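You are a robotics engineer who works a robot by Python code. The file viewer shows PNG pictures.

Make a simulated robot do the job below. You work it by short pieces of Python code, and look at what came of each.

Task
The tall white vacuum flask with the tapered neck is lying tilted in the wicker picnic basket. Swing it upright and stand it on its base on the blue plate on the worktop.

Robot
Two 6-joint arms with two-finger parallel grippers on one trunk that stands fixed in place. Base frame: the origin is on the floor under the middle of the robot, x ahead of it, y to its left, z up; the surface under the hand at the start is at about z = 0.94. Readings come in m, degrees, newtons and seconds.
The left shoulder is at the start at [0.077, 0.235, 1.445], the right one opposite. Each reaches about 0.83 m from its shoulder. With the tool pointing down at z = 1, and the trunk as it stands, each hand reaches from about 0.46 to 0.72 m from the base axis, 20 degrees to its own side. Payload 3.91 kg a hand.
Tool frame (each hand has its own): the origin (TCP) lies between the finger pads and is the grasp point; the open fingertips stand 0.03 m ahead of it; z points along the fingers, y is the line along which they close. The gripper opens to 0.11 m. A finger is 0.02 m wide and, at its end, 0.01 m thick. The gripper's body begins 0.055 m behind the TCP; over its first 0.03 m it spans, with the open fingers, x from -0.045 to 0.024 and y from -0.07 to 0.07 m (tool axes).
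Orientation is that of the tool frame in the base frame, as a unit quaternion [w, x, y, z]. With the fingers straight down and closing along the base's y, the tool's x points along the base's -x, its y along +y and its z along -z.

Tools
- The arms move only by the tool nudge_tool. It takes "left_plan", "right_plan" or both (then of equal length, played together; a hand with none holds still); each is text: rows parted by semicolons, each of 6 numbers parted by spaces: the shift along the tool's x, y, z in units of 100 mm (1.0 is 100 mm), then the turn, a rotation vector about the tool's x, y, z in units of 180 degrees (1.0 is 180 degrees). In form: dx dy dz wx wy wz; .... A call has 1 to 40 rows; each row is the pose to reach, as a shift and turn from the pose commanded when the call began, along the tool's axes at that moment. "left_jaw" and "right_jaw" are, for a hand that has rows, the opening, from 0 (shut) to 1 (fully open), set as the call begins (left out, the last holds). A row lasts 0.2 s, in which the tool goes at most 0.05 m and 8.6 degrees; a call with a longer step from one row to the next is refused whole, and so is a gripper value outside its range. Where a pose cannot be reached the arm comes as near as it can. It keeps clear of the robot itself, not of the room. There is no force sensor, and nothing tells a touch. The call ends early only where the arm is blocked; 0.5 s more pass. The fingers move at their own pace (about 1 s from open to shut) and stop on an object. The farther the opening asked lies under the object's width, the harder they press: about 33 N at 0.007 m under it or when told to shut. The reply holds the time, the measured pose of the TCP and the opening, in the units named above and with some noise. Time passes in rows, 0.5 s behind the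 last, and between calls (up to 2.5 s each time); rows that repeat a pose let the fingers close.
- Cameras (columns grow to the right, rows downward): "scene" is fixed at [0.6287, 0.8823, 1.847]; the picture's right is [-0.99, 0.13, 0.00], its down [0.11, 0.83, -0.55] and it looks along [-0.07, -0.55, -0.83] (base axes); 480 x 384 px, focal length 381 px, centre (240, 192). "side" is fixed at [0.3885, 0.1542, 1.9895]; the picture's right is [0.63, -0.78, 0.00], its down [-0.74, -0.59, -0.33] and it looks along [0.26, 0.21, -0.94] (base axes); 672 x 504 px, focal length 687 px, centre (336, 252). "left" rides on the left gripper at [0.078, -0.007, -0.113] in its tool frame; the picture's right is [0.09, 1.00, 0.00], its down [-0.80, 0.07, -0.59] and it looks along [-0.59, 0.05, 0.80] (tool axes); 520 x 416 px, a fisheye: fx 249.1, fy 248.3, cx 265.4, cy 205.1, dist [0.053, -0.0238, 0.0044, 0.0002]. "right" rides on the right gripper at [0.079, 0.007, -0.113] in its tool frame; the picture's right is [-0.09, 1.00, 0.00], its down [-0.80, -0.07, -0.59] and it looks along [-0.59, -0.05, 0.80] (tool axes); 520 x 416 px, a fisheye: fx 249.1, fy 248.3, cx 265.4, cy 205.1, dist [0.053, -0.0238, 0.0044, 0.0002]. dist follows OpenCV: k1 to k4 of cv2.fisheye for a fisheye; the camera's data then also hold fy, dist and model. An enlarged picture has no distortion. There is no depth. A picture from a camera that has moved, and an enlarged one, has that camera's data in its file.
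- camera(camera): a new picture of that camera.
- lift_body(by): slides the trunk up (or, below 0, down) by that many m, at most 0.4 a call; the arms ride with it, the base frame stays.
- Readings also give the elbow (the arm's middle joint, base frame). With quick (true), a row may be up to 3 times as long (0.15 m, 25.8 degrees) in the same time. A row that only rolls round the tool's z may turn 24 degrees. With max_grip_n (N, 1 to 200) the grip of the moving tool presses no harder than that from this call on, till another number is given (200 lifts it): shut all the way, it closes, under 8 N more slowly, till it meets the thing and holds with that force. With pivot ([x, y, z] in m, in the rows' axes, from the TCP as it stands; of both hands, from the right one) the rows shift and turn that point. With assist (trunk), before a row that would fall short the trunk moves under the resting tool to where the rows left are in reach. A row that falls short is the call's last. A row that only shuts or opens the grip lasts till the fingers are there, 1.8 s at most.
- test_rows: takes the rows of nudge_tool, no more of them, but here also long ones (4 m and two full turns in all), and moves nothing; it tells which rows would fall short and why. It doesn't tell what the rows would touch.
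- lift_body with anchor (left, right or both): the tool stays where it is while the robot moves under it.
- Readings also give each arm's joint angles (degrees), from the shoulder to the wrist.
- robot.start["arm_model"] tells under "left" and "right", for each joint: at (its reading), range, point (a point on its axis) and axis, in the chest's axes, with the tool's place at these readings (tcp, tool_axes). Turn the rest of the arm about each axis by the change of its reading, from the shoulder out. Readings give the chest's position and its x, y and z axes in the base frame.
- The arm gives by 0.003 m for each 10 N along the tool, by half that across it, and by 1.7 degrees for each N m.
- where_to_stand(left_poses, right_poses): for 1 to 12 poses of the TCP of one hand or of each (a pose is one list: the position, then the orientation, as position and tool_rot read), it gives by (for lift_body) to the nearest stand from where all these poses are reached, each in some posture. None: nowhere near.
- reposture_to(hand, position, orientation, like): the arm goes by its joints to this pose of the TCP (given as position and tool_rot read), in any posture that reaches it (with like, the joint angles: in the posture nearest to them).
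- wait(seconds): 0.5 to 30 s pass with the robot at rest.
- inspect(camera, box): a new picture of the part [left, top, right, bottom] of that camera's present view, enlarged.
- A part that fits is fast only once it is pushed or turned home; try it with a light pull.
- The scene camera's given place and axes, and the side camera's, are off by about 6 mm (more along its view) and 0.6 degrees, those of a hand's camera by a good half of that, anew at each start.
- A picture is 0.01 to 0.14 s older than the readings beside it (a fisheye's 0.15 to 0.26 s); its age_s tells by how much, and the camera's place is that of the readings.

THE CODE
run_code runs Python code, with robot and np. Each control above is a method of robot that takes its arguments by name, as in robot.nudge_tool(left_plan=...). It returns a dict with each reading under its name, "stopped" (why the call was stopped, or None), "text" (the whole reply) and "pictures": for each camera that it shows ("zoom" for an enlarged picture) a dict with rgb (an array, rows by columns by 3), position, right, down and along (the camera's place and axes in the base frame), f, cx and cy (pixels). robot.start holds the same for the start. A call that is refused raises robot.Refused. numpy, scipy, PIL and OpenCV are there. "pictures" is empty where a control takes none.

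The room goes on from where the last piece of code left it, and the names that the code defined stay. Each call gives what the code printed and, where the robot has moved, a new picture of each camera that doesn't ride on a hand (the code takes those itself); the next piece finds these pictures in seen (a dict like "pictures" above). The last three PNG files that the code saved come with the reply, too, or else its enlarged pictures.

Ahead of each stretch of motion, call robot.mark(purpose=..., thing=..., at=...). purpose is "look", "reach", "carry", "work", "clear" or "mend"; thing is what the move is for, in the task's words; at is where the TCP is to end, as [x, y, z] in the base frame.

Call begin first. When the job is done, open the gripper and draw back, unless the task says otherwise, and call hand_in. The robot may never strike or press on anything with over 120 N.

Request:
begin()

```text
The code runs in /workdir/runs/start0.
time_s: 0.0
left_position: [0.3421, 0.3613, 1.3339]
left_tool_rot: [0.0, 0.0, 1.0, 0.0]
left_gripper_width: 0.1101
left_joint angles: [-10.2, 138.3, 0.0, 132.7, 122.9, -51.1, 32.8]
left_elbow: [0.1331, 0.4715, 1.7007]
right_position: [0.6174, 0.0357, 1.2048]
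right_tool_rot: [0.0, 0.0, 1.0, 0.0]
right_gripper_width: 0.1097
right_joint angles: [62.5, -16.6, 0.0, 55.8, -1.1, -114.9, 26.7]
right_elbow: [0.3708, -0.0889, 1.2939]
trunk travel left (down, up): [-0.94, 0.0]
chest position: [0.0063, 0.0038, 1.445]
chest axes: [[1.0, 0.0, -0.0037], [0.0, 1.0, -0.002], [0.0037, 0.002, 1.0]]
at 0 s; pictures: scene, side
```

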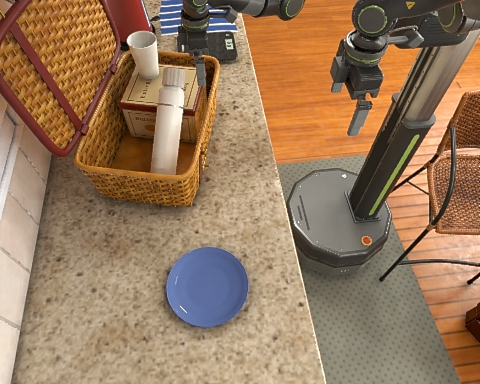

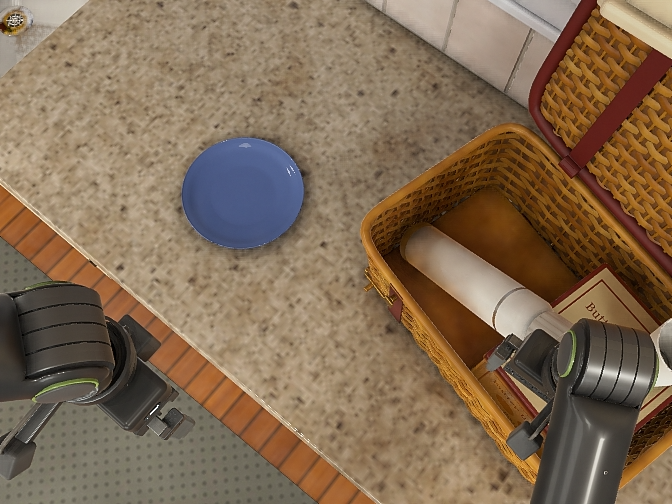

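```python
from PIL import Image
import json
print(robot.start.keys())
print(json.dumps(robot.start['arm_model'], default=lambda o: np.array(o).tolist()))
for k,v in robot.start['pictures'].items():
    print(k,{a:b for a,b in v.items() if a!='rgb'})
z1=robot.inspect(camera='scene',box=[90,20,250,220])
z2=robot.inspect(camera='side',box=[370,190,672,420])
r=robot.camera(camera='right')
Image.fromarray(z1['pictures']['zoom']['rgb']).save('z1.png')
Image.fromarray(z2['pictures']['zoom']['rgb']).save('z2.png')
Image.fromarray(r['pictures']['right']['rgb']).save('r.png')
for z in (z1['pictures']['zoom'],z2['pictures']['zoom'],r['pictures']['right']):
    print(z['rgb'].shape,{a:b for a,b in z.items() if a!='rgb'})
```

```text
dict_keys(['stopped', 'text', 'time_s', 'left_position', 'left_tool_rot', 'left_gripper_width', 'left_joint angles', 'left_elbow', 'right_position', 'right_tool_rot', 'right_gripper_width', 'right_joint angles', 'right_elbow', 'trunk travel left (down, up)', 'chest position', 'chest axes', 'pictures', 'arm_model'])
{"left": {"at": [-10.22, 138.27, 0.0, 132.7, 122.87, -51.06, 32.83], "range": [[-66.0, 170.0], [-23.0, 147.0], [0.0, 0.0], [2.0, 144.0], [-164.0, 164.0], [-115.0, 115.0], [-172.0, 172.0]], "point": [[0.0747, 0.1621, 0.0003], [0.0716, 0.232, 0.0007], [0.0818, 0.302, 0.0784], [0.1251, 0.4661, 0.2562], [0.2009, 0.4376, 0.2068], [0.3308, 0.3549, 0.0835], [0.3312, 0.3551, 0.0285]], "axis": [[0.0009, -0.9684, -0.2493], [0.9848, 0.0442, -0.1682], [0.0, 0.0, 0.0], [-0.1447, 0.7444, -0.6519], [-0.6584, 0.4194, 0.625], [-0.5418, -0.8405, -0.0068], [-0.0075, -0.0032, 1.0]], "slides": [false, false, false, false, false, false, false], "tcp": [0.3322, 0.3555, -0.1065], "tool_axes": [[-1.0, -0.0003, -0.0075], [-0.0003, 1.0, 0.0032], [0.0075, 0.0032, -1.0]]},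 "right": {"at": [62.53, -16.58, 0.0, 55.78, -1.09, -114.92, 26.71], "range": [[-66.0, 170.0], [-23.0, 147.0], [0.0, 0.0], [2.0, 144.0], [-164.0, 164.0], [-115.0, 115.0], [-172.0, 172.0]], "point": [[0.0747, -0.1679, -0.0003], [0.0901, -0.2356, 0.0086], [0.1702, -0.1935, -0.0446], [0.3663, -0.091, -0.1516], [0.4488, -0.0492, -0.13], [0.6081, 0.0307, -0.0457], [0.6085, 0.0309, -0.1007]], "axis": [[-0.0009, -0.9694, 0.2455], [-0.4582, -0.2178, -0.8618], [0.0, 0.0, 0.0], [0.4557, -0.89, -0.0174], [0.808, 0.4054, 0.4274], [0.4485, -0.8938, -0.0002], [0.006, 0.0032, -1.0]], "slides": [false, false, false, false, false, false, false], "tcp": [0.6093, 0.0313, -0.2357], "tool_axes": [[-1.0, 0.0011, -0.006], [0.0011, 1.0, 0.0032], [0.006, 0.0032, -1.0]]}}
scene {'position': array([0.6287, 0.8823, 1.847 ]), 'right': array([-0.9916,  0.129 ,  0.    ]), 'down': array([ 0.1078,  0.828 , -0.5502]), 'along': array([-0.071 , -0.5456, -0.835 ]), 'f': 380.6, 'cx': 240.0, 'cy': 192.0, 'age_s': 0.091}
right {'position': array([0.5389, 0.0439, 1.3182]), 'right': array([ 0.089 ,  0.996 , -0.0013]), 'down': array([ 0.8019, -0.0708,  0.5932]), 'along': array([ 0.5908, -0.0538, -0.805 ]), 'f': 249.1, 'cx': 265.4, 'cy': 205.1, 'fy': 248.3, 'dist': array([ 0.053 , -0.0238,  0.0044,  0.0002]), 'model': 'fisheye', 'age_s': 0.215}
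left {'position': array([0.2647, 0.3535, 1.4476]), 'right': array([-0.0889,  0.996 , -0.0014]), 'down': array([0.8008, 0.0723, 0.5946]), 'along': array([ 0.5924,  0.0518, -0.8041]), 'f': 249.1, 'cx': 265.4, 'cy': 205.1, 'fy': 248.3, 'dist': array([ 0.053 , -0.0238,  0.0044,  0.0002]), 'model': 'fisheye', 'age_s': 0.153}
side {'position': array([0.3885, 0.1542, 1.9895]), 'right': array([ 0.6272, -0.7789,  0.    ]), 'down': array([-0.7358, -0.5925, -0.328 ]), 'along': array([ 0.2555,  0.2057, -0.9447]), 'f': 687.0, 'cx': 336.0, 'cy': 252.0, 'age_s': 0.098}
(384, 480, 3) {'position': array([0.6287, 0.8823, 1.847 ]), 'right': array([-0.9916,  0.129 ,  0.    ]), 'down': array([ 0.1078,  0.828 , -0.5502]), 'along': array([-0.071 , -0.5456, -0.835 ]), 'f': 730.8, 'cx': 374.4, 'cy': 330.2, 'age_s': 0.091}
(504, 672, 3) {'position': array([0.3885, 0.1542, 1.9895]), 'right': array([ 0.6272, -0.7789,  0.    ]), 'down': array([-0.7358, -0.5925, -0.328 ]), 'along': array([ 0.2555,  0.2057, -0.9447]), 'f': 1505.5, 'cx': -64.3, 'cy': 135.9, 'age_s': 0.098}
(416, 520, 3) {'position': array([0.5389, 0.0439, 1.3182]), 'right': array([ 0.089 ,  0.996 , -0.0013]), 'down': array([ 0.8019, -0.0708,  0.5932]), 'along': array([ 0.5908, -0.0538, -0.805 ]), 'f': 249.1, 'cx': 265.4, 'cy': 205.1, 'fy': 248.3, 'dist': array([ 0.053 , -0.0238,  0.0044,  0.0002]), 'model': 'fisheye', 'age_s': 0.215}
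at 0 s; pictures: z1.png, z2.png, r.png
```

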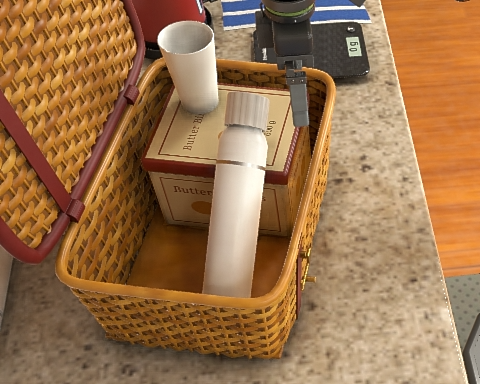

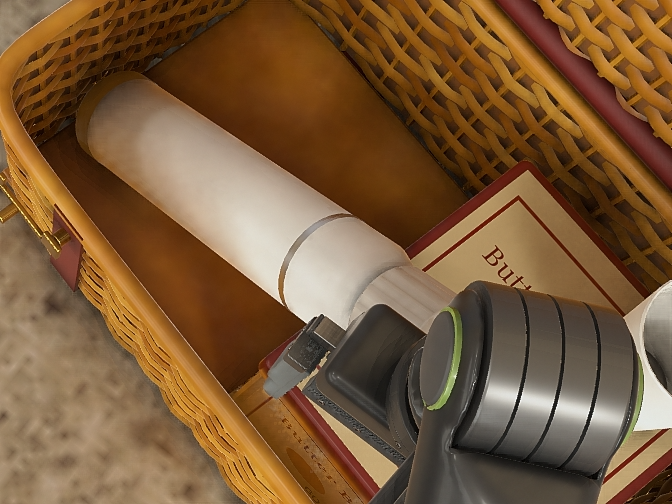

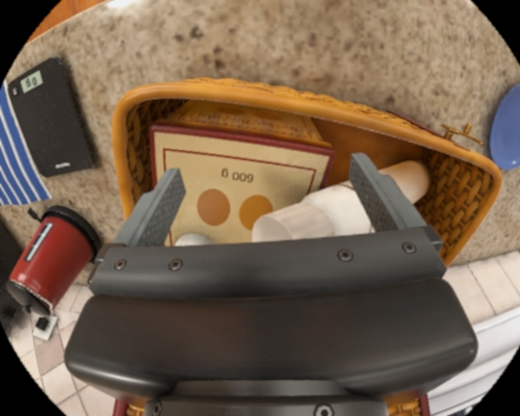

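```python
l=robot.camera(camera='left')
P0={'left':l['pictures']['left'],'right':r['pictures']['right'],'scene':robot.start['pictures']['scene'],'side':robot.start['pictures']['side']}
Image.fromarray(P0['left']['rgb']).resize((1040,832),Image.LANCZOS).save('l.png')
zs=robot.inspect(camera='scene',box=[120,50,220,190])['pictures']['zoom']
Image.fromarray(zs['rgb']).resize((960,768),Image.LANCZOS).save('z1.png')
zr=robot.inspect(camera='right',box=[220,120,470,280])['pictures']['zoom']
Image.fromarray(zr['rgb']).resize((zr['rgb'].shape[1]*2,zr['rgb'].shape[0]*2),Image.LANCZOS).save('z2.png')
for z in (zs,zr):
    print(z['rgb'].shape,{a:b for a,b in z.items() if a!='rgb'})
```

```text
(384, 480, 3) {'position': array([0.6287, 0.8823, 1.847 ]), 'right': array([-0.9916,  0.129 ,  0.    ]), 'down': array([ 0.1078,  0.828 , -0.5502]), 'along': array([-0.071 , -0.5456, -0.835 ]), 'f': 1043.9, 'cx': 432.0, 'cy': 389.5, 'age_s': 0.091}
(520, 520, 3) {'position': array([0.5389, 0.0439, 1.3182]), 'right': array([ 0.089 ,  0.996 , -0.0013]), 'down': array([ 0.8019, -0.0708,  0.5932]), 'along': array([ 0.5908, -0.0538, -0.805 ]), 'f': 408.0, 'cx': 77.6, 'cy': 271.8, 'age_s': 0.215}
at 0 s; pictures: l.png, z1.png, z2.png
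```

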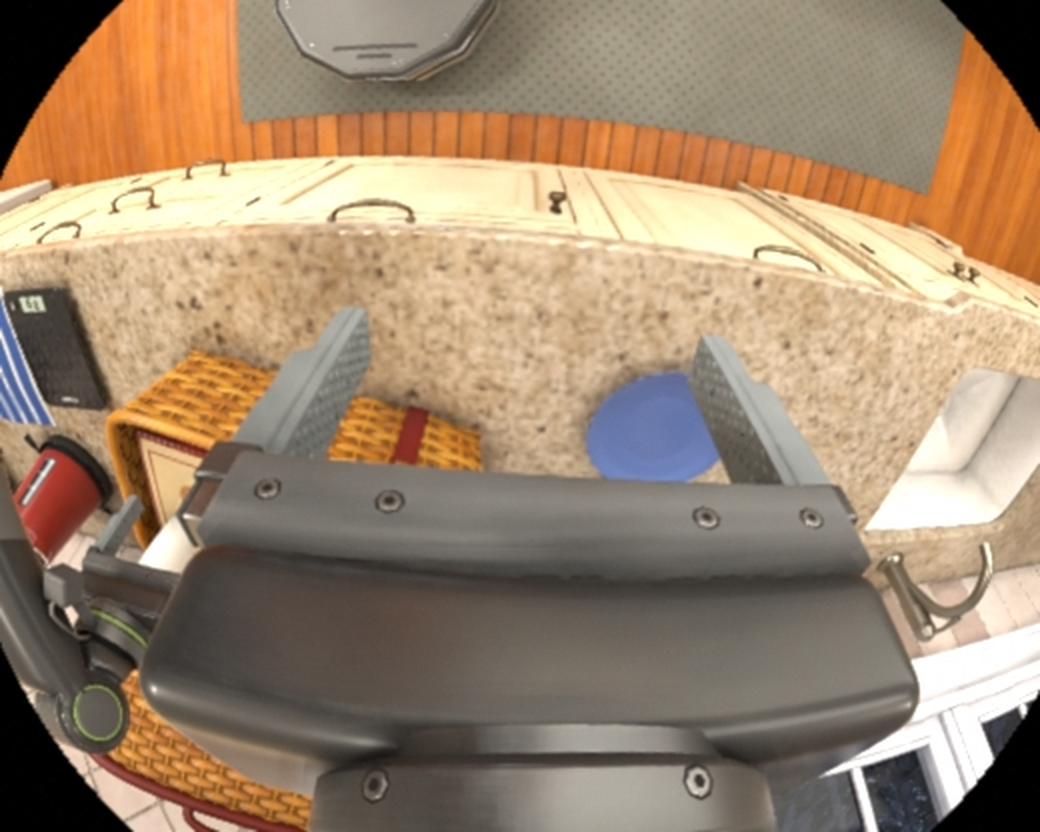

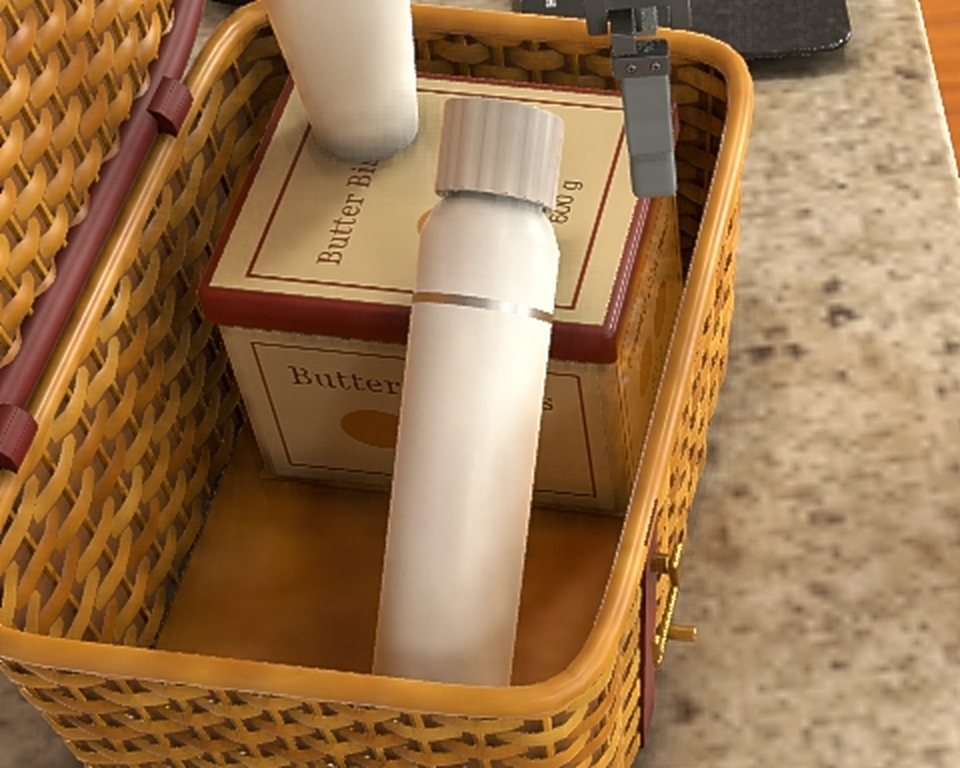

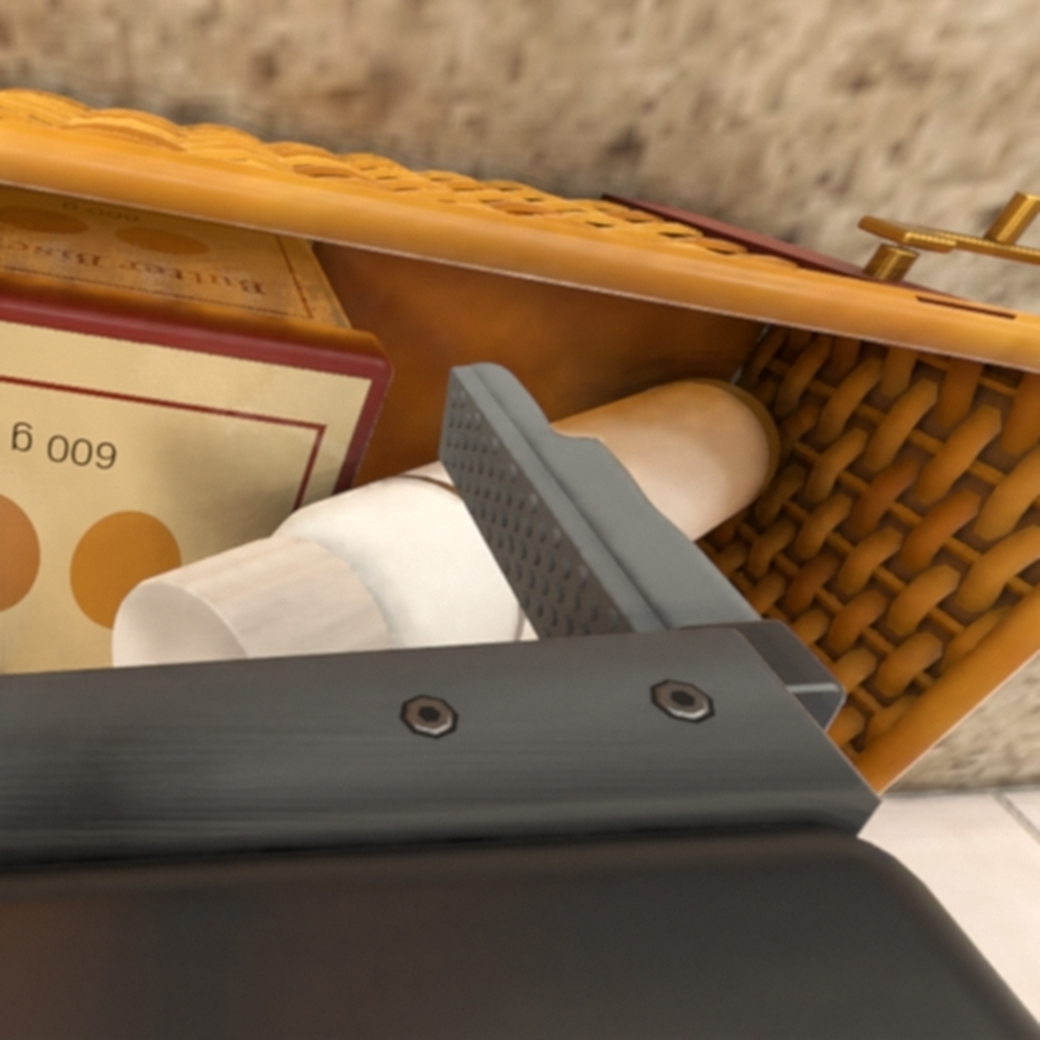

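```python
import cv2
from scipy.optimize import least_squares
from scipy.spatial.transform import Rotation as Rot
np.set_printoptions(precision=4,suppress=True)
def ray(c,u,v):
    if c.get('model')=='fisheye':
        K=np.array([[c['f'],0,c['cx']],[0,c['fy'],c['cy']],[0,0,1.]])
        x,y=cv2.fisheye.undistortPoints(np.array([[[u,v]]],float),K,np.array(c['dist'],float))[0,0]
    else:
        x=(u-c['cx'])/c['f'];y=(v-c['cy'])/c['f']
    d=x*np.array(c['right'])+y*np.array(c['down'])+np.array(c['along'])
    return np.array(c['position']),d/np.linalg.norm(d)
def proj(c,P):
    P=np.atleast_2d(P)-np.array(c['position'])
    q=np.stack([P@c['right'],P@c['down'],P@c['along']],1)
    if c.get('model')=='fisheye':
        rr=np.hypot(q[:,0],q[:,1]); th=np.arctan2(rr,q[:,2]); k=c['dist']
        td=th*(1+k[0]*th**2+k[1]*th**4+k[2]*th**6+k[3]*th**8)
        return np.stack([c['f']*td*q[:,0]/rr+c['cx'],c['fy']*td*q[:,1]/rr+c['cy']],1)
    return np.stack([c['f']*q[:,0]/q[:,2]+c['cx'],c['f']*q[:,1]/q[:,2]+c['cy']],1)
def tri(*rs):
    A=np.zeros((3,3));b=np.zeros(3)
    for o,d in rs:
        M=np.eye(3)-np.outer(d,d);A+=M;b+=M@o
    p=np.linalg.solve(A,b)
    return p,[round(float(np.linalg.norm(np.cross(p-o,d))),4) for o,d in rs]
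def onz(r,z):
    o,d=r;return o+d*(z-o[2])/d[2]
zd=z2['pictures']['zoom']; z1c=z1['pictures']['zoom']
S=lambda u,v:ray(zs,u/2,v/2); D=lambda u,v:ray(zd,u,v); Rr=lambda u,v:ray(zr,u/2,v/2)
print('tin corner near-robot +y',tri(S(612,338),D(262,362),Rr(385,362)))
print('tin corner far +y',tri(S(203,290),D(527,160)))
print('plate',tri(ray(P0['scene'],207.3,287),ray(P0['side'],242.7,193)))
for n,rr in [('scene',[S(414,300),S(374,672),S(552,318),S(511,684)])]: pass
edges=[S(414,300),S(374,672),S(552,318),S(511,684),D(141,76),D(352,217),D(93,157),D(283,305),Rr(552,423),Rr(680,382),Rr(400,476),Rr(700,537)]
def res(p):
    a=np.array([p[0],0.1,p[1]]);u=np.array([p[2],-1,p[3]]);u/=np.linalg.norm(u)
    out=[]
    for o,d in edges:
        n=np.cross(d,u);n/=np.linalg.norm(n)
        out.append(abs((a-o)@n)-p[4])
    return np.array(out)
s=least_squares(res,[0.7,1.05,0,0.7,0.03]);print(s.x,res(s.x))
a=np.array([s.x[0],0.1,s.x[1]]);u=np.array([s.x[2],-1,s.x[3]]);u/=np.linalg.norm(u);print(a,u,np.degrees(np.arcsin(u[2])))
def along(rr):
    o,d=rr
    M=np.array([u,-d]).T
    t=np.linalg.lstsq(M,o-a,rcond=None)[0];return round(t[0],4),a+u*t[0]
for n,rr in [('ring sc',S(414,297)),('ring sc',S(552,318)),('ring side',D(352,217)),('ring side',D(283,305)),('ring r',Rr(400,476)),('cap top sc',S(446,101)),('cap top sc',S(564,113)),('cap bot',S(435,188)),('cap bot',S(553,200)),('cap top r',Rr(175,640)),('base side',D(128,71)),('base side',D(82,148)),('base r',Rr(705,378))]:
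    print(n,along(rr))
zp1=robot.inspect(camera='scene',box=[150,235,265,340])['pictures']['zoom']
zp2=robot.inspect(camera='side',box=[165,125,325,260])['pictures']['zoom']
Image.fromarray(zp1['rgb']).save('z1.png');Image.fromarray(zp2['rgb']).save('z2.png')
```

```text
tin corner near-robot +y (array([0.6499, 0.1047, 1.0838]), [0.0069, 0.0055, 0.0014])
tin corner far +y (array([0.8574, 0.0493, 1.0904]), [0.0045, 0.0045])
plate (array([0.6597, 0.5626, 0.9526]), [0.0071, 0.0071])
[ 0.7511  0.9621 -0.0784 -0.0448  0.0332] [ 0.0056  0.0048  0.0099 -0.0011 -0.0076  0.0148  0.0076 -0.0035 -0.0165
  0.0038 -0.0228  0.005 ]
[0.7511 0.1    0.9621] [-0.0781 -0.9959 -0.0446] -2.557000297134825
ring sc (np.float64(0.168), array([ 0.738 , -0.0673,  0.9546]))
ring sc (np.float64(0.1643), array([ 0.7383, -0.0636,  0.9548]))
ring side (np.float64(-0.0149), array([0.7523, 0.1149, 0.9628]))
ring side (np.float64(-0.0088), array([0.7518, 0.1088, 0.9625]))
ring r (np.float64(-0.0474), array([0.7548, 0.1472, 0.9642]))
cap top sc (np.float64(0.3595), array([ 0.7231, -0.258 ,  0.9461]))
cap top sc (np.float64(0.3634), array([ 0.7228, -0.262 ,  0.9459]))
cap bot (np.float64(0.271), array([ 0.73  , -0.1699,  0.95  ]))
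cap bot (np.float64(0.2742), array([ 0.7297, -0.1731,  0.9499]))
cap top r (np.float64(0.0633), array([0.7462, 0.0369, 0.9593]))
base side (np.float64(-0.2001), array([0.7668, 0.2993, 0.971 ]))
base side (np.float64(-0.1877), array([0.7658, 0.2869, 0.9705]))
base r (np.float64(-0.1893), array([0.7659, 0.2885, 0.9705]))
at 0 s; pictures: z1.png, z2.png
```

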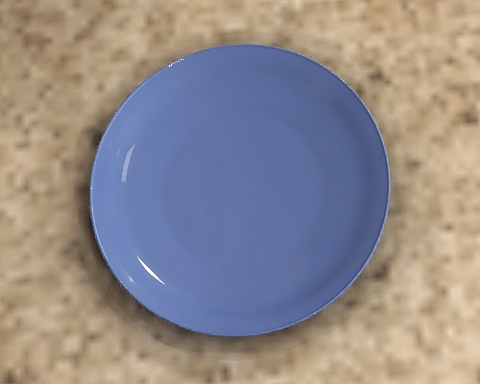

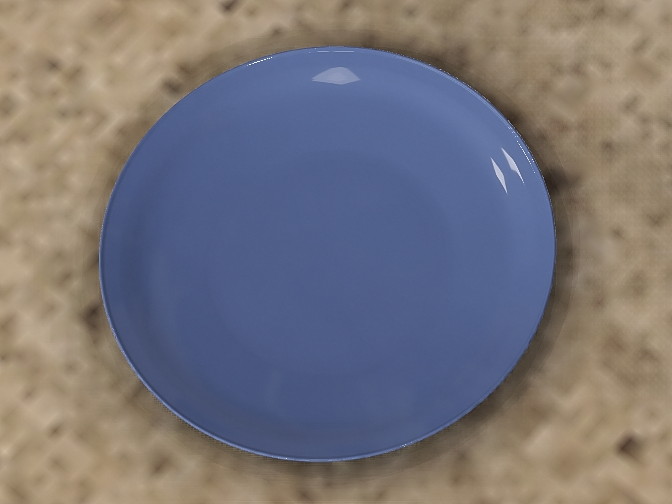

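```python
def zoom(cam,box,name=None,sc=2):
    z=robot.inspect(camera=cam,box=box)['pictures']['zoom']
    im=Image.fromarray(z['rgb']); im=im.resize((im.width*sc,im.height*sc),Image.LANCZOS)
    z=dict(z); z['rgb']=np.array(im); z['f']*=sc; z['cx']=z['cx']*sc; z['cy']=z['cy']*sc; z['cam']=cam
    if name: im.save(name)
    return z
ZA=zoom('side',[350,100,672,504],'z1.png')
ZB=zoom('right',[100,60,520,280],'z2.png')
ZC=zoom('scene',[60,20,250,215],'z3.png')
```

```text
at 0 s; pictures: z1.png, z2.png, z3.png
```

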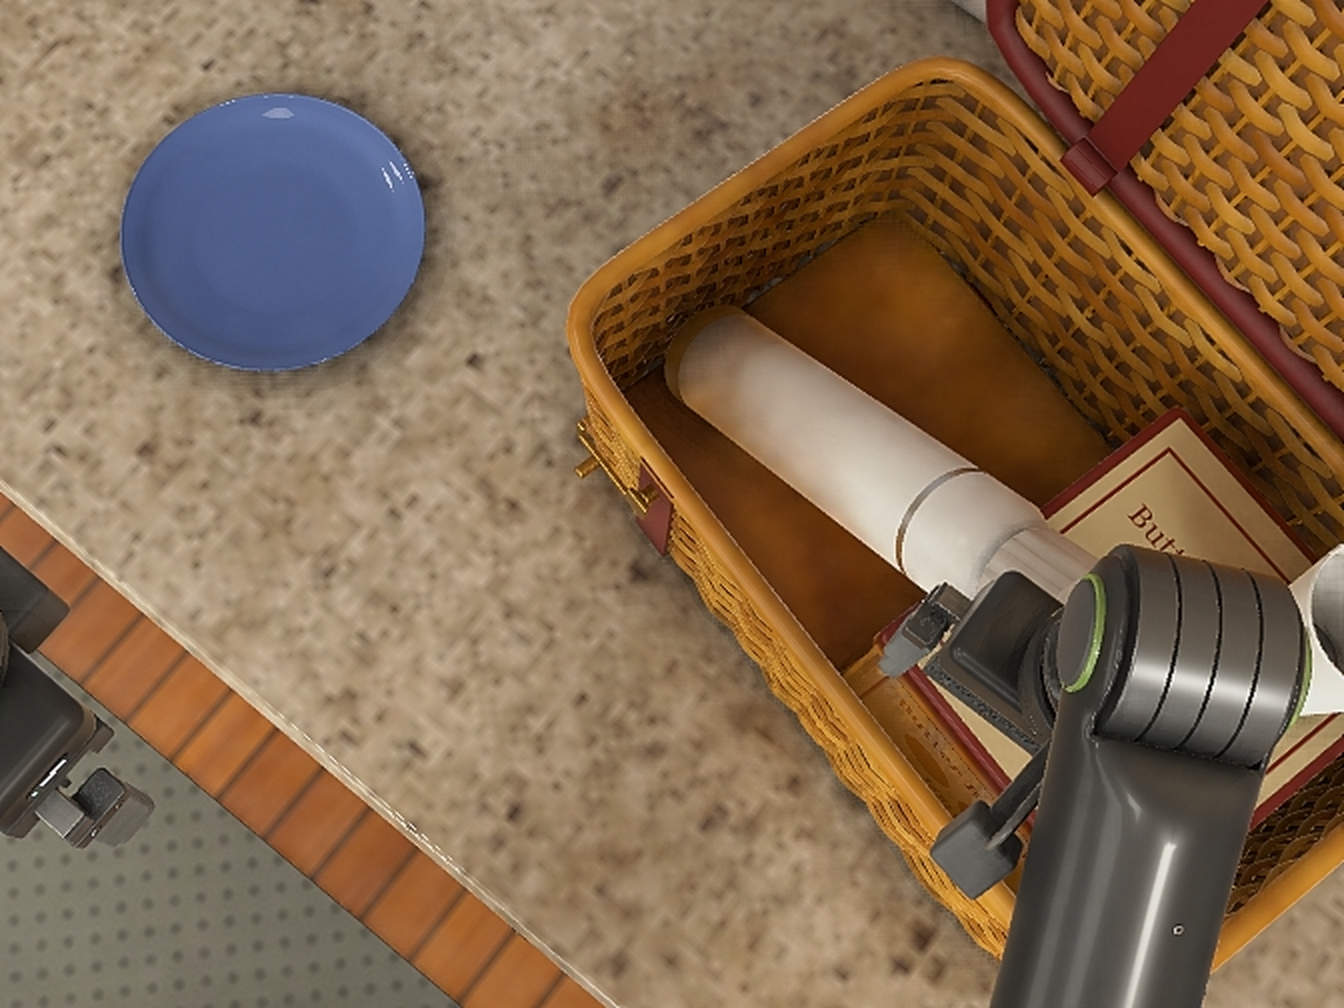

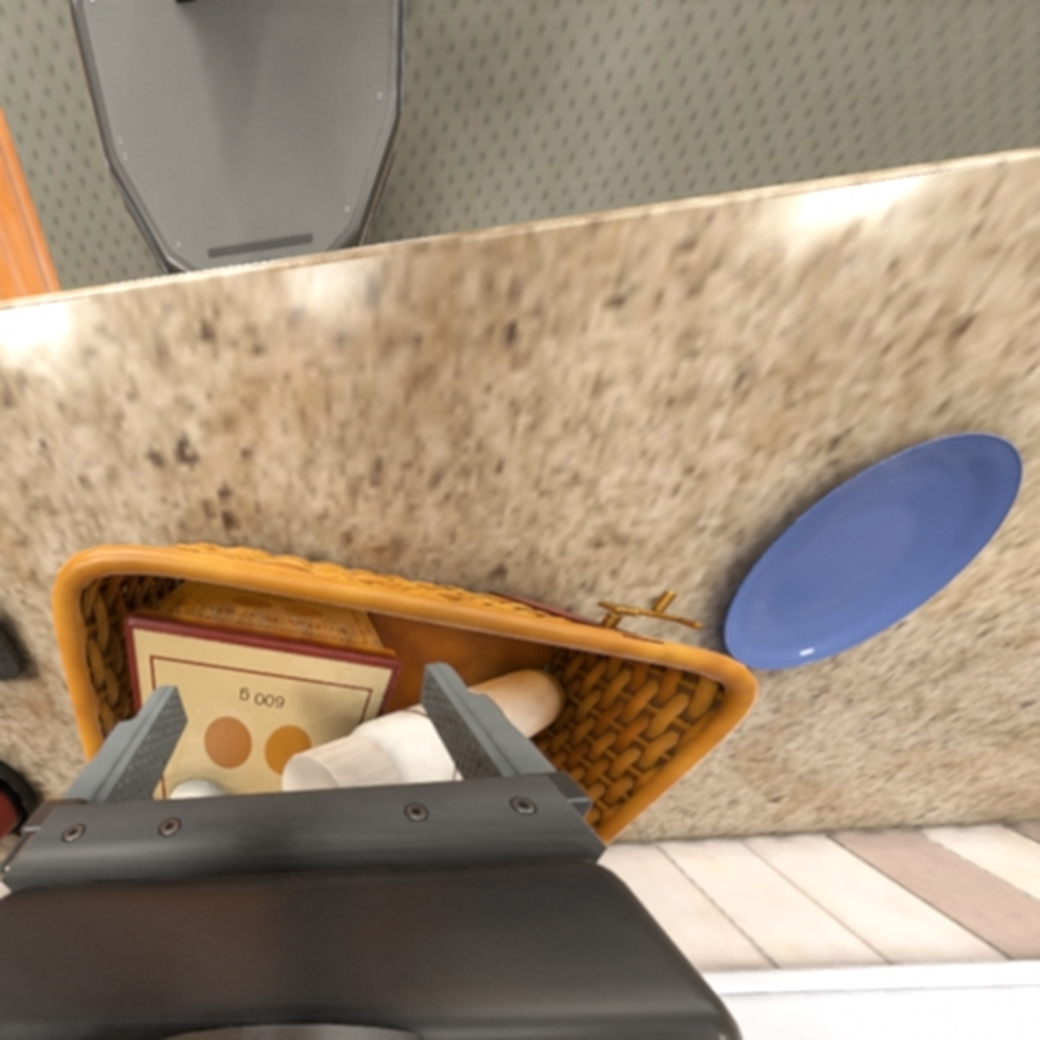

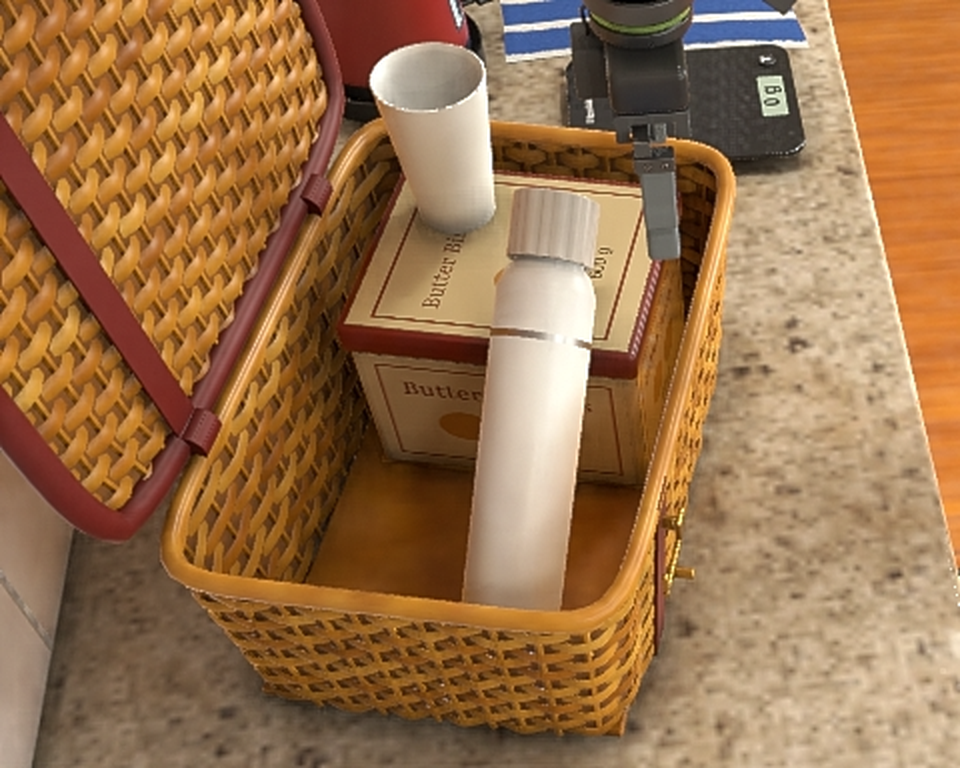

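```python
def ortho(c,z,x0=0.40,x1=1.0,y0=-0.3,y1=0.9,res=0.002):
    xs=np.arange(x0,x1,res);ys=np.arange(y0,y1,res)
    X,Y=np.meshgrid(xs,ys,indexing='ij')
    Pw=np.stack([X.ravel(),Y.ravel(),np.full(X.size,z)],1)
    uv=proj(c,Pw).astype(np.float32)
    return cv2.remap(c['rgb'],uv[:,0].reshape(X.shape)-0.5*(c.get('model')!='fisheye'),uv[:,1].reshape(X.shape)-0.5*(c.get('model')!='fisheye'),cv2.INTER_CUBIC)
O={k:ortho(P0[k],0.94) for k in P0}
im=np.vstack([np.hstack([O['scene'],O['side']]),np.hstack([O['left'],O['right']])])
Image.fromarray(im).resize((1500,750)).save('z1.png')
G={k:(lambda g:cv2.GaussianBlur(g,(0,0),1.2)-cv2.GaussianBlur(g,(0,0),7))(cv2.cvtColor(O[k],cv2.COLOR_RGB2GRAY).astype(np.float32)) for k in O}
tracks=[]
h=18;m=16
for i in range(40,270,28):
    for j in range(40,565,32):
        t=G['scene'][i-h:i+h,j-h:j+h]
        col=O['scene'][i-h:i+h,j-h:j+h].astype(float)
        sat=(col.max(2)-col.min(2))/(col.max(2)+1)
        if sat.max()>0.62 or (col[...,2]>col[...,0]+5).mean()>0.0 : continue
        tr={'scene':(i,j)}
        for k in ['side','left','right']:
            if i+h+m>G[k].shape[0] or j+h+m>G[k].shape[1]: continue
            w=G[k][i-h-m:i+h+m,j-h-m:j+h+m]
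            rr=cv2.matchTemplate(w,t,cv2.TM_CCOEFF_NORMED)
            _,mx,_,(b,a_)=cv2.minMaxLoc(rr)
            if mx>0.55 and 0<a_<2*m and 0<b<2*m:
                da=0.5*(rr[a_-1,b]-rr[a_+1,b])/(rr[a_-1,b]-2*mx+rr[a_+1,b]);db=0.5*(rr[a_,b-1]-rr[a_,b+1])/(rr[a_,b-1]-2*mx+rr[a_,b+1])
                tr[k]=(i+a_-m+da,j+b-m+db)
        if len(tr)>1:
            tracks.append(tr); print(i,j,{k:np.round((np.array(v)-[i,j])*2,1) for k,v in tr.items() if k!='scene'})
```

```text
40 40 {'left': array([-12.9,  -3.8]), 'right': array([-15.1,  -8.2])}
40 72 {'left': array([-12.6,  -3.9])}
40 104 {'left': array([-13.1,  -3.2])}
40 136 {'left': array([-13.3,  -2.9])}
40 168 {'left': array([-13.4,  -2.5])}
40 200 {'side': array([-15.2,   1.9]), 'left': array([-13.4,  -2.4])}
40 232 {'side': array([-16.6,   1.2]), 'left': array([-13.7,  -2. ])}
40 264 {'side': array([-16.2,   1.9]), 'left': array([-13.8,  -1.9])}
40 296 {'side': array([-16.2,   2.5]), 'left': array([-14.4,  -1.8])}
40 328 {'side': array([-15.6,   3.4]), 'left': array([-14.2,  -1.6])}
40 360 {'side': array([-15.2,   4.3]), 'left': array([-13.8,  -1.6])}
40 392 {'side': array([-15. ,   5.3]), 'left': array([-14.4,  -1.4])}
40 424 {'side': array([-14.5,   6.2]), 'left': array([-14.6,  -1.5])}
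40 456 {'side': array([-14.3,   7.2]), 'left': array([-15. ,  -1.5])}
40 488 {'side': array([-13.7,   8.1]), 'left': array([-14.7,  -1.6])}
40 520 {'side': array([-13.5,   8.8]), 'left': array([-15.5,  -2.2])}
68 72 {'left': array([-13. ,  -2.9]), 'right': array([-14.8,  -6.3])}
68 104 {'left': array([-13. ,  -2.4]), 'right': array([-14.9,  -5. ])}
68 136 {'left': array([-13.2,  -2.1]), 'right': array([-14.6,  -4.5])}
68 168 {'left': array([-13.4,  -1.7]), 'right': array([-13.3,  -3.6])}
68 200 {'side': array([-16.1,   0.9]), 'left': array([-13.6,  -1.4]), 'right': array([-12.8,  -2.8])}
68 232 {'side': array([-15.9,   1.6]), 'right': array([-13.6,  -2. ])}
68 264 {'side': array([-15.6,   2.2]), 'left': array([-14.2,  -1.2]), 'right': array([-14.2,  -1.1])}
68 296 {'side': array([-15.3,   2.7]), 'left': array([-14.3,  -1.2]), 'right': array([-14.9,  -0.5])}
68 328 {'side': array([-14.7,   3.8]), 'left': array([-14.5,  -1.2]), 'right': array([-15.1,   0.2])}
68 360 {'side': array([-14.5,   4.3]), 'left': array([-14.7,  -1.1]), 'right': array([-14.7,   0.3])}
68 392 {'side': array([-14.2,   5.2]), 'left': array([-14.8,  -1.4])}
68 488 {'side': array([-12.9,   8.1]), 'left': array([-15.4,  -1.7])}
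68 520 {'side': array([-12.3,   9.1]), 'left': array([-15.4,  -1.5])}
96 232 {'side': array([-15.5,   1.9]), 'right': array([-14.4,  -1.5])}
96 264 {'side': array([-15.2,   2.5]), 'left': array([-14.3,  -0.7]), 'right': array([-14.6,  -0.6])}
96 296 {'side': array([-14.5,   3.1]), 'left': array([-14.4,  -0.5]), 'right': array([-14.4,   0.1])}
96 328 {'side': array([-14.1,   3.8]), 'left': array([-14.6,  -0.6]), 'right': array([-14.5,   0.7])}
96 360 {'side': array([-13.9,   4.4]), 'left': array([-14.9,  -0.7]), 'right': array([-14.5,   1.3])}
124 328 {'side': array([-13.8,   3.8]), 'left': array([-14.8,  -0.1]), 'right': array([-14.4,   0.8])}
180 360 {'side': array([-12.9,   4.6])}
180 488 {'side': array([-11. ,   6.7])}
208 360 {'side': array([-12.6,   4.3])}
208 392 {'side': array([-12.2,   4.8])}
208 424 {'side': array([-11.4,   5.2])}
208 456 {'side': array([-11.3,   5.7])}
208 488 {'side': array([-10.9,   6.2])}
236 360 {'side': array([-12.8,   4.4])}
236 392 {'side': array([-12.3,   4.8])}
236 424 {'side': array([-11.8,   5.2])}
236 456 {'side': array([-11.3,   5.5]), 'right': array([-13. ,   4.3])}
236 488 {'side': array([-10.9,   5.9])}
264 328 {'side': array([-13.4,   5.4])}
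264 360 {'side': array([-13. ,   4.3])}
264 392 {'side': array([-12.5,   4.8])}
264 424 {'side': array([-12.1,   5. ])}
264 456 {'side': array([-11.5,   5.2]), 'right': array([-12.7,   4.9])}
264 488 {'side': array([-10.9,   5.8]), 'right': array([-12.5,   3.9])}
at 0 s; pictures: z1.png
```

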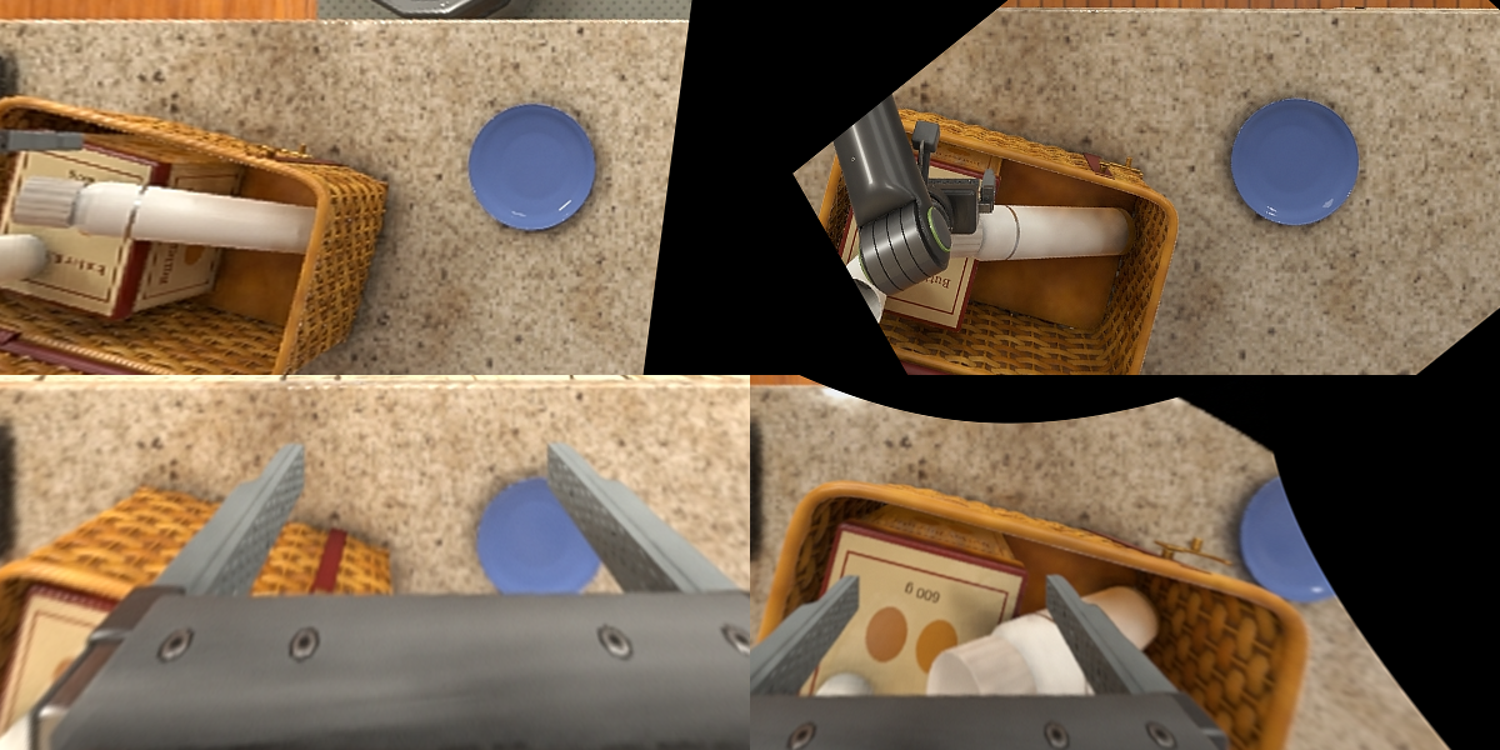

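```python
cams=['scene','side','left','right']
def adj(c,p):
    c=dict(c);Rm=Rot.from_rotvec(p[3:6]).as_matrix()
    c['position']=np.array(c['position'])+p[:3]
    for k in('right','down','along'): c[k]=Rm@np.array(c[k])
    return c
obs=[]
for tr in tracks:
    obs.append({k:np.array([0.40+v[0]*0.002,-0.3+v[1]*0.002,0.94])-P0[k]['position'] for k,v in tr.items()})
def dirs(rr): return rr[1]
pts3=[{'scene':S(573,307)[1],'right':Rr(325,427)[1]},
      {'scene':S(249,274)[1],'side':D(518,198)[1]},
      {'scene':S(694,633)[1],'right':ray(ZB,671,594)[1],'side':ray(ZA,579,473)[1]}]
def camray(k,d,x):
    p=x[6*cams.index(k):6*cams.index(k)+6]
    d=Rot.from_rotvec(p[3:]).apply(d)
    return P0[k]['position']+p[:3],d/np.linalg.norm(d)
def resB(x):
    out=[]
    Rs={k:Rot.from_rotvec(x[6*i+3:6*i+6]).as_matrix() for i,k in enumerate(cams)}
    Os={k:P0[k]['position']+x[6*i:6*i+3] for i,k in enumerate(cams)}
    for ob in obs:
        ps=np.array([onz((Os[k],Rs[k]@d),x[24])[:2] for k,d in ob.items()])
        out+=list(((ps-ps.mean(0))/0.0006).ravel())
    for ob in pts3:
        rs=[(Os[k],Rs[k]@d) for k,d in ob.items()]
        p,_=tri(*rs)
        for o,d in rs: out+=list(np.cross(p-o,d)/0.001)
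    for i,k in enumerate(cams):
        f=1 if i<2 else 0.55
        out+=list(x[6*i:6*i+3]/(0.005*f))+list(x[6*i+3:6*i+6]/(np.radians(0.4)*f))
    out.append((x[24]-0.94)/0.005)
    return np.array(out)
sB=least_squares(resB,np.r_[np.zeros(24),0.94],loss='soft_l1');xB=sB.x
for i,k in enumerate(cams): print(k,xB[6*i:6*i+3],np.degrees(xB[6*i+3:6*i+6]))
print('z',xB[24],np.std(sB.fun))
CA={k:xB[6*i:6*i+6] for i,k in enumerate(cams)}
zsA=adj(zs,CA['scene']);zdA=adj(zd,CA['side']);zrA=adj(zr,CA['right']);ZAa=adj(ZA,CA['side']);ZBa=adj(ZB,CA['right']);ZCa=adj(ZC,CA['scene'])
S=lambda u,v:ray(zsA,u/2,v/2); D=lambda u,v:ray(zdA,u,v); Rr=lambda u,v:ray(zrA,u/2,v/2)
print('tin corner near-robot +y',tri(S(573,307),Rr(325,427)),tri(S(249,274),D(518,198)))
edges=[S(414,300),S(374,672),S(552,318),S(511,684),D(141,76),D(352,217),D(93,157),D(283,305),Rr(552,423),Rr(680,382),Rr(400,476),Rr(700,537)]
s=least_squares(res,[0.72,1.12,0,0.7,0.035]);print(s.x,res(s.x))
a=np.array([s.x[0],0.1,s.x[1]]);u=np.array([s.x[2],-1,s.x[3]]);u/=np.linalg.norm(u);print(a,u,np.degrees(np.arcsin(u[2])))
for n,rr in [('ring sc',S(414,297)),('ring sc',S(552,318)),('ring side',D(352,217)),('ring side',D(283,305)),('ring r',Rr(400,476)),('cap top sc',S(446,101)),('cap top sc',S(564,113)),('cap bot',S(435,188)),('cap bot',S(553,200)),('cap top r',Rr(175,640)),('base side',D(128,71)),('base side',D(82,148)),('base r',Rr(705,378))]:
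    print(n,along(rr))
```

```text
scene [-0.0014  0.0008  0.0023] [-0.0414  0.7024 -0.0034]
side [-0.0011  0.001  -0.0058] [-0.2875 -0.2757  0.2816]
left [-0.0007 -0.001   0.0022] [ 0.1312 -0.1536 -0.1014]
right [ 0.0016  0.0004 -0.002 ] [ 0.0782  0.0206 -0.0693]
z 0.9413488077997275 0.3580416224100344
tin corner near-robot +y (array([0.6636, 0.0852, 1.0947]), [0.0, 0.0]) (array([0.8275, 0.0412, 1.0942]), [0.0002, 0.0002])
[ 0.703   1.1295 -0.2894  0.8239  0.0332] [ 0.0001  0.0003  0.0002  0.0002 -0.0002 -0.0002 -0.0001 -0.0002  0.0005
 -0.0002 -0.0003  0.    ]
[0.703  0.1    1.1295] [-0.218  -0.7532  0.6206] 38.36051363444857
ring sc (np.float64(-0.0123), array([0.7057, 0.1093, 1.1219]))
ring sc (np.float64(-0.0124), array([0.7057, 0.1093, 1.1218]))
ring side (np.float64(-0.0189), array([0.7071, 0.1142, 1.1178]))
ring side (np.float64(-0.0204), array([0.7075, 0.1154, 1.1168]))
ring r (np.float64(-0.0228), array([0.708 , 0.1172, 1.1153]))
cap top sc (np.float64(0.0824), array([0.6851, 0.038 , 1.1806]))
cap top sc (np.float64(0.0861), array([0.6842, 0.0351, 1.183 ]))
cap bot (np.float64(0.0408), array([0.6941, 0.0693, 1.1548]))
cap bot (np.float64(0.0441), array([0.6934, 0.0668, 1.1569]))
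cap top r (np.float64(0.0785), array([0.6859, 0.0409, 1.1782]))
base side (np.float64(-0.256), array([0.7588, 0.2928, 0.9706]))
base side (np.float64(-0.2468), array([0.7568, 0.2859, 0.9763]))
base r (np.float64(-0.2796), array([0.764 , 0.3106, 0.956 ]))
at 0 s; pictures: none, as the robot has not moved
```

```python
hh=np.cross([0,0,1.],u);hh/=np.linalg.norm(hh); hh=-hh if hh[0]>0 else hh
nn=np.cross(hh,u); nn=nn if nn[2]>0 else -nn
print('h',hh,'n',nn)
def circ(c,ax,r,N=60):
    e1=np.cross(ax,[1,0.01,0]);e1/=np.linalg.norm(e1);e2=np.cross(ax,e1)
    t=np.linspace(0,2*np.pi,N);return c+r*(np.outer(np.cos(t),e1)+np.outer(np.sin(t),e2))
# plate rim fit
def rimpts(z):
    im=z['rgb'].astype(int);m=((im[...,2]-im[...,0])>18).astype(np.uint8)
    m=cv2.morphologyEx(m,cv2.MORPH_CLOSE,np.ones((7,7),np.uint8))
    cs,_=cv2.findContours(m,cv2.RETR_EXTERNAL,cv2.CHAIN_APPROX_NONE);c=max(cs,key=cv2.contourArea)[:,0,:]
    return c[::12]+0.5
pr=[ray(adj(zp1,CA['scene']),*p) for p in rimpts(zp1)]+[ray(adj(zp2,CA['side']),*p) for p in rimpts(zp2)]
sp=least_squares(lambda p:[np.linalg.norm(onz(rr,p[2])[:2]-p[:2])-p[3] for rr in pr],[0.65,0.56,0.96,0.1]);print('plate rim',sp.x,np.std(sp.fun))
plate=sp.x
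# basket rim (centre line of the tube)
C=lambda u_,v_:ray(ZCa,u_,v_);A=lambda u_,v_:ray(ZAa,u_,v_);B=lambda u_,v_:ray(ZBa,u_,v_)
print('corner near +y',tri(C(612,609),A(582,310),B(745,680)))
print('corner far +y',tri(C(177,562),A(938,70)))
print('corner near -y',tri(C(718,160),B(78,568)))
print('hinge',tri(C(201,432),A(1088,164)))
for zz in (1.11,1.12,1.13):
    print(zz,'near',onz(C(665,440),zz),onz(A(760,610),zz),onz(B(400,603),zz),' +y',onz(C(400,605),zz),onz(A(750,180),zz))
print('cup base',onz(C(456,208),1.094),'cup top',tri(C(372,80),C(372,80)) if 0 else [onz(C(428,75),zz) for zz in (1.2,1.22,1.24)])
def draw(z,curves,name):
    im=z['rgb'].copy()
    for cv_,col in curves:
        for p in proj(z,cv_): 
            if np.all(np.abs(p)<5000): cv2.circle(im,(int(p[0]*16-8),int(p[1]*16-8)),18,col,-1,cv2.LINE_AA,4)
    Image.fromarray(im).save(name)
cur=[(circ(a+u*-0.25,u,0.0332),(255,0,0)),(circ(a+u*-0.016,u,0.0332),(0,200,0)),(circ(a+u*0.08,u,0.027),(0,0,255)),(circ(a+u*0.04,u,0.027),(0,0,255))]
def up2(z):
    z=dict(z);z['rgb']=cv2.resize(z['rgb'],None,fx=2,fy=2,interpolation=cv2.INTER_CUBIC);z['f']*=2;z['cx']*=2;z['cy']*=2;return z
draw(up2(zdA),cur,'z1.png');draw(up2(zsA),cur,'z2.png');draw(up2(zrA),cur,'z3.png')
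```

```text
h [-0.9606  0.278  -0.    ] n [0.1725 0.5962 0.7841]
plate rim [0.6529 0.5571 0.9609 0.0987] 0.0002827276617306658
corner near +y (array([0.6761, 0.3337, 1.1087]), [0.0047, 0.0085, 0.0045])
corner far +y (array([0.9336, 0.2679, 1.1109]), [0.0023, 0.0023])
corner near -y (array([ 0.5667, -0.0791,  1.1115]), [0.0011, 0.0011])
hinge (array([0.9276, 0.1684, 1.1217]), [0.0005, 0.0005])
1.11 near [0.6291 0.2004 1.11  ] [0.6123 0.1611 1.11  ] [0.6002 0.0965 1.11  ]  +y [0.7991 0.3157 1.11  ] [0.8062 0.3107 1.11  ]
1.12 near [0.6291 0.2096 1.12  ] [0.6097 0.161  1.12  ] [0.5973 0.0939 1.12  ]  +y [0.7967 0.3233 1.12  ] [0.8014 0.3089 1.12  ]
1.13 near [0.6291 0.2188 1.13  ] [0.6071 0.1609 1.13  ] [0.5944 0.0914 1.13  ]  +y [0.7944 0.331  1.13  ] [0.7966 0.3071 1.13  ]
cup base [ 0.7689 -0.0687  1.094 ] cup top [array([ 0.7688, -0.0801,  1.2   ]), array([ 0.7644, -0.0504,  1.22  ]), array([ 0.7601, -0.0207,  1.24  ])]
at 0 s; pictures: z1.png, z2.png, z3.png
```

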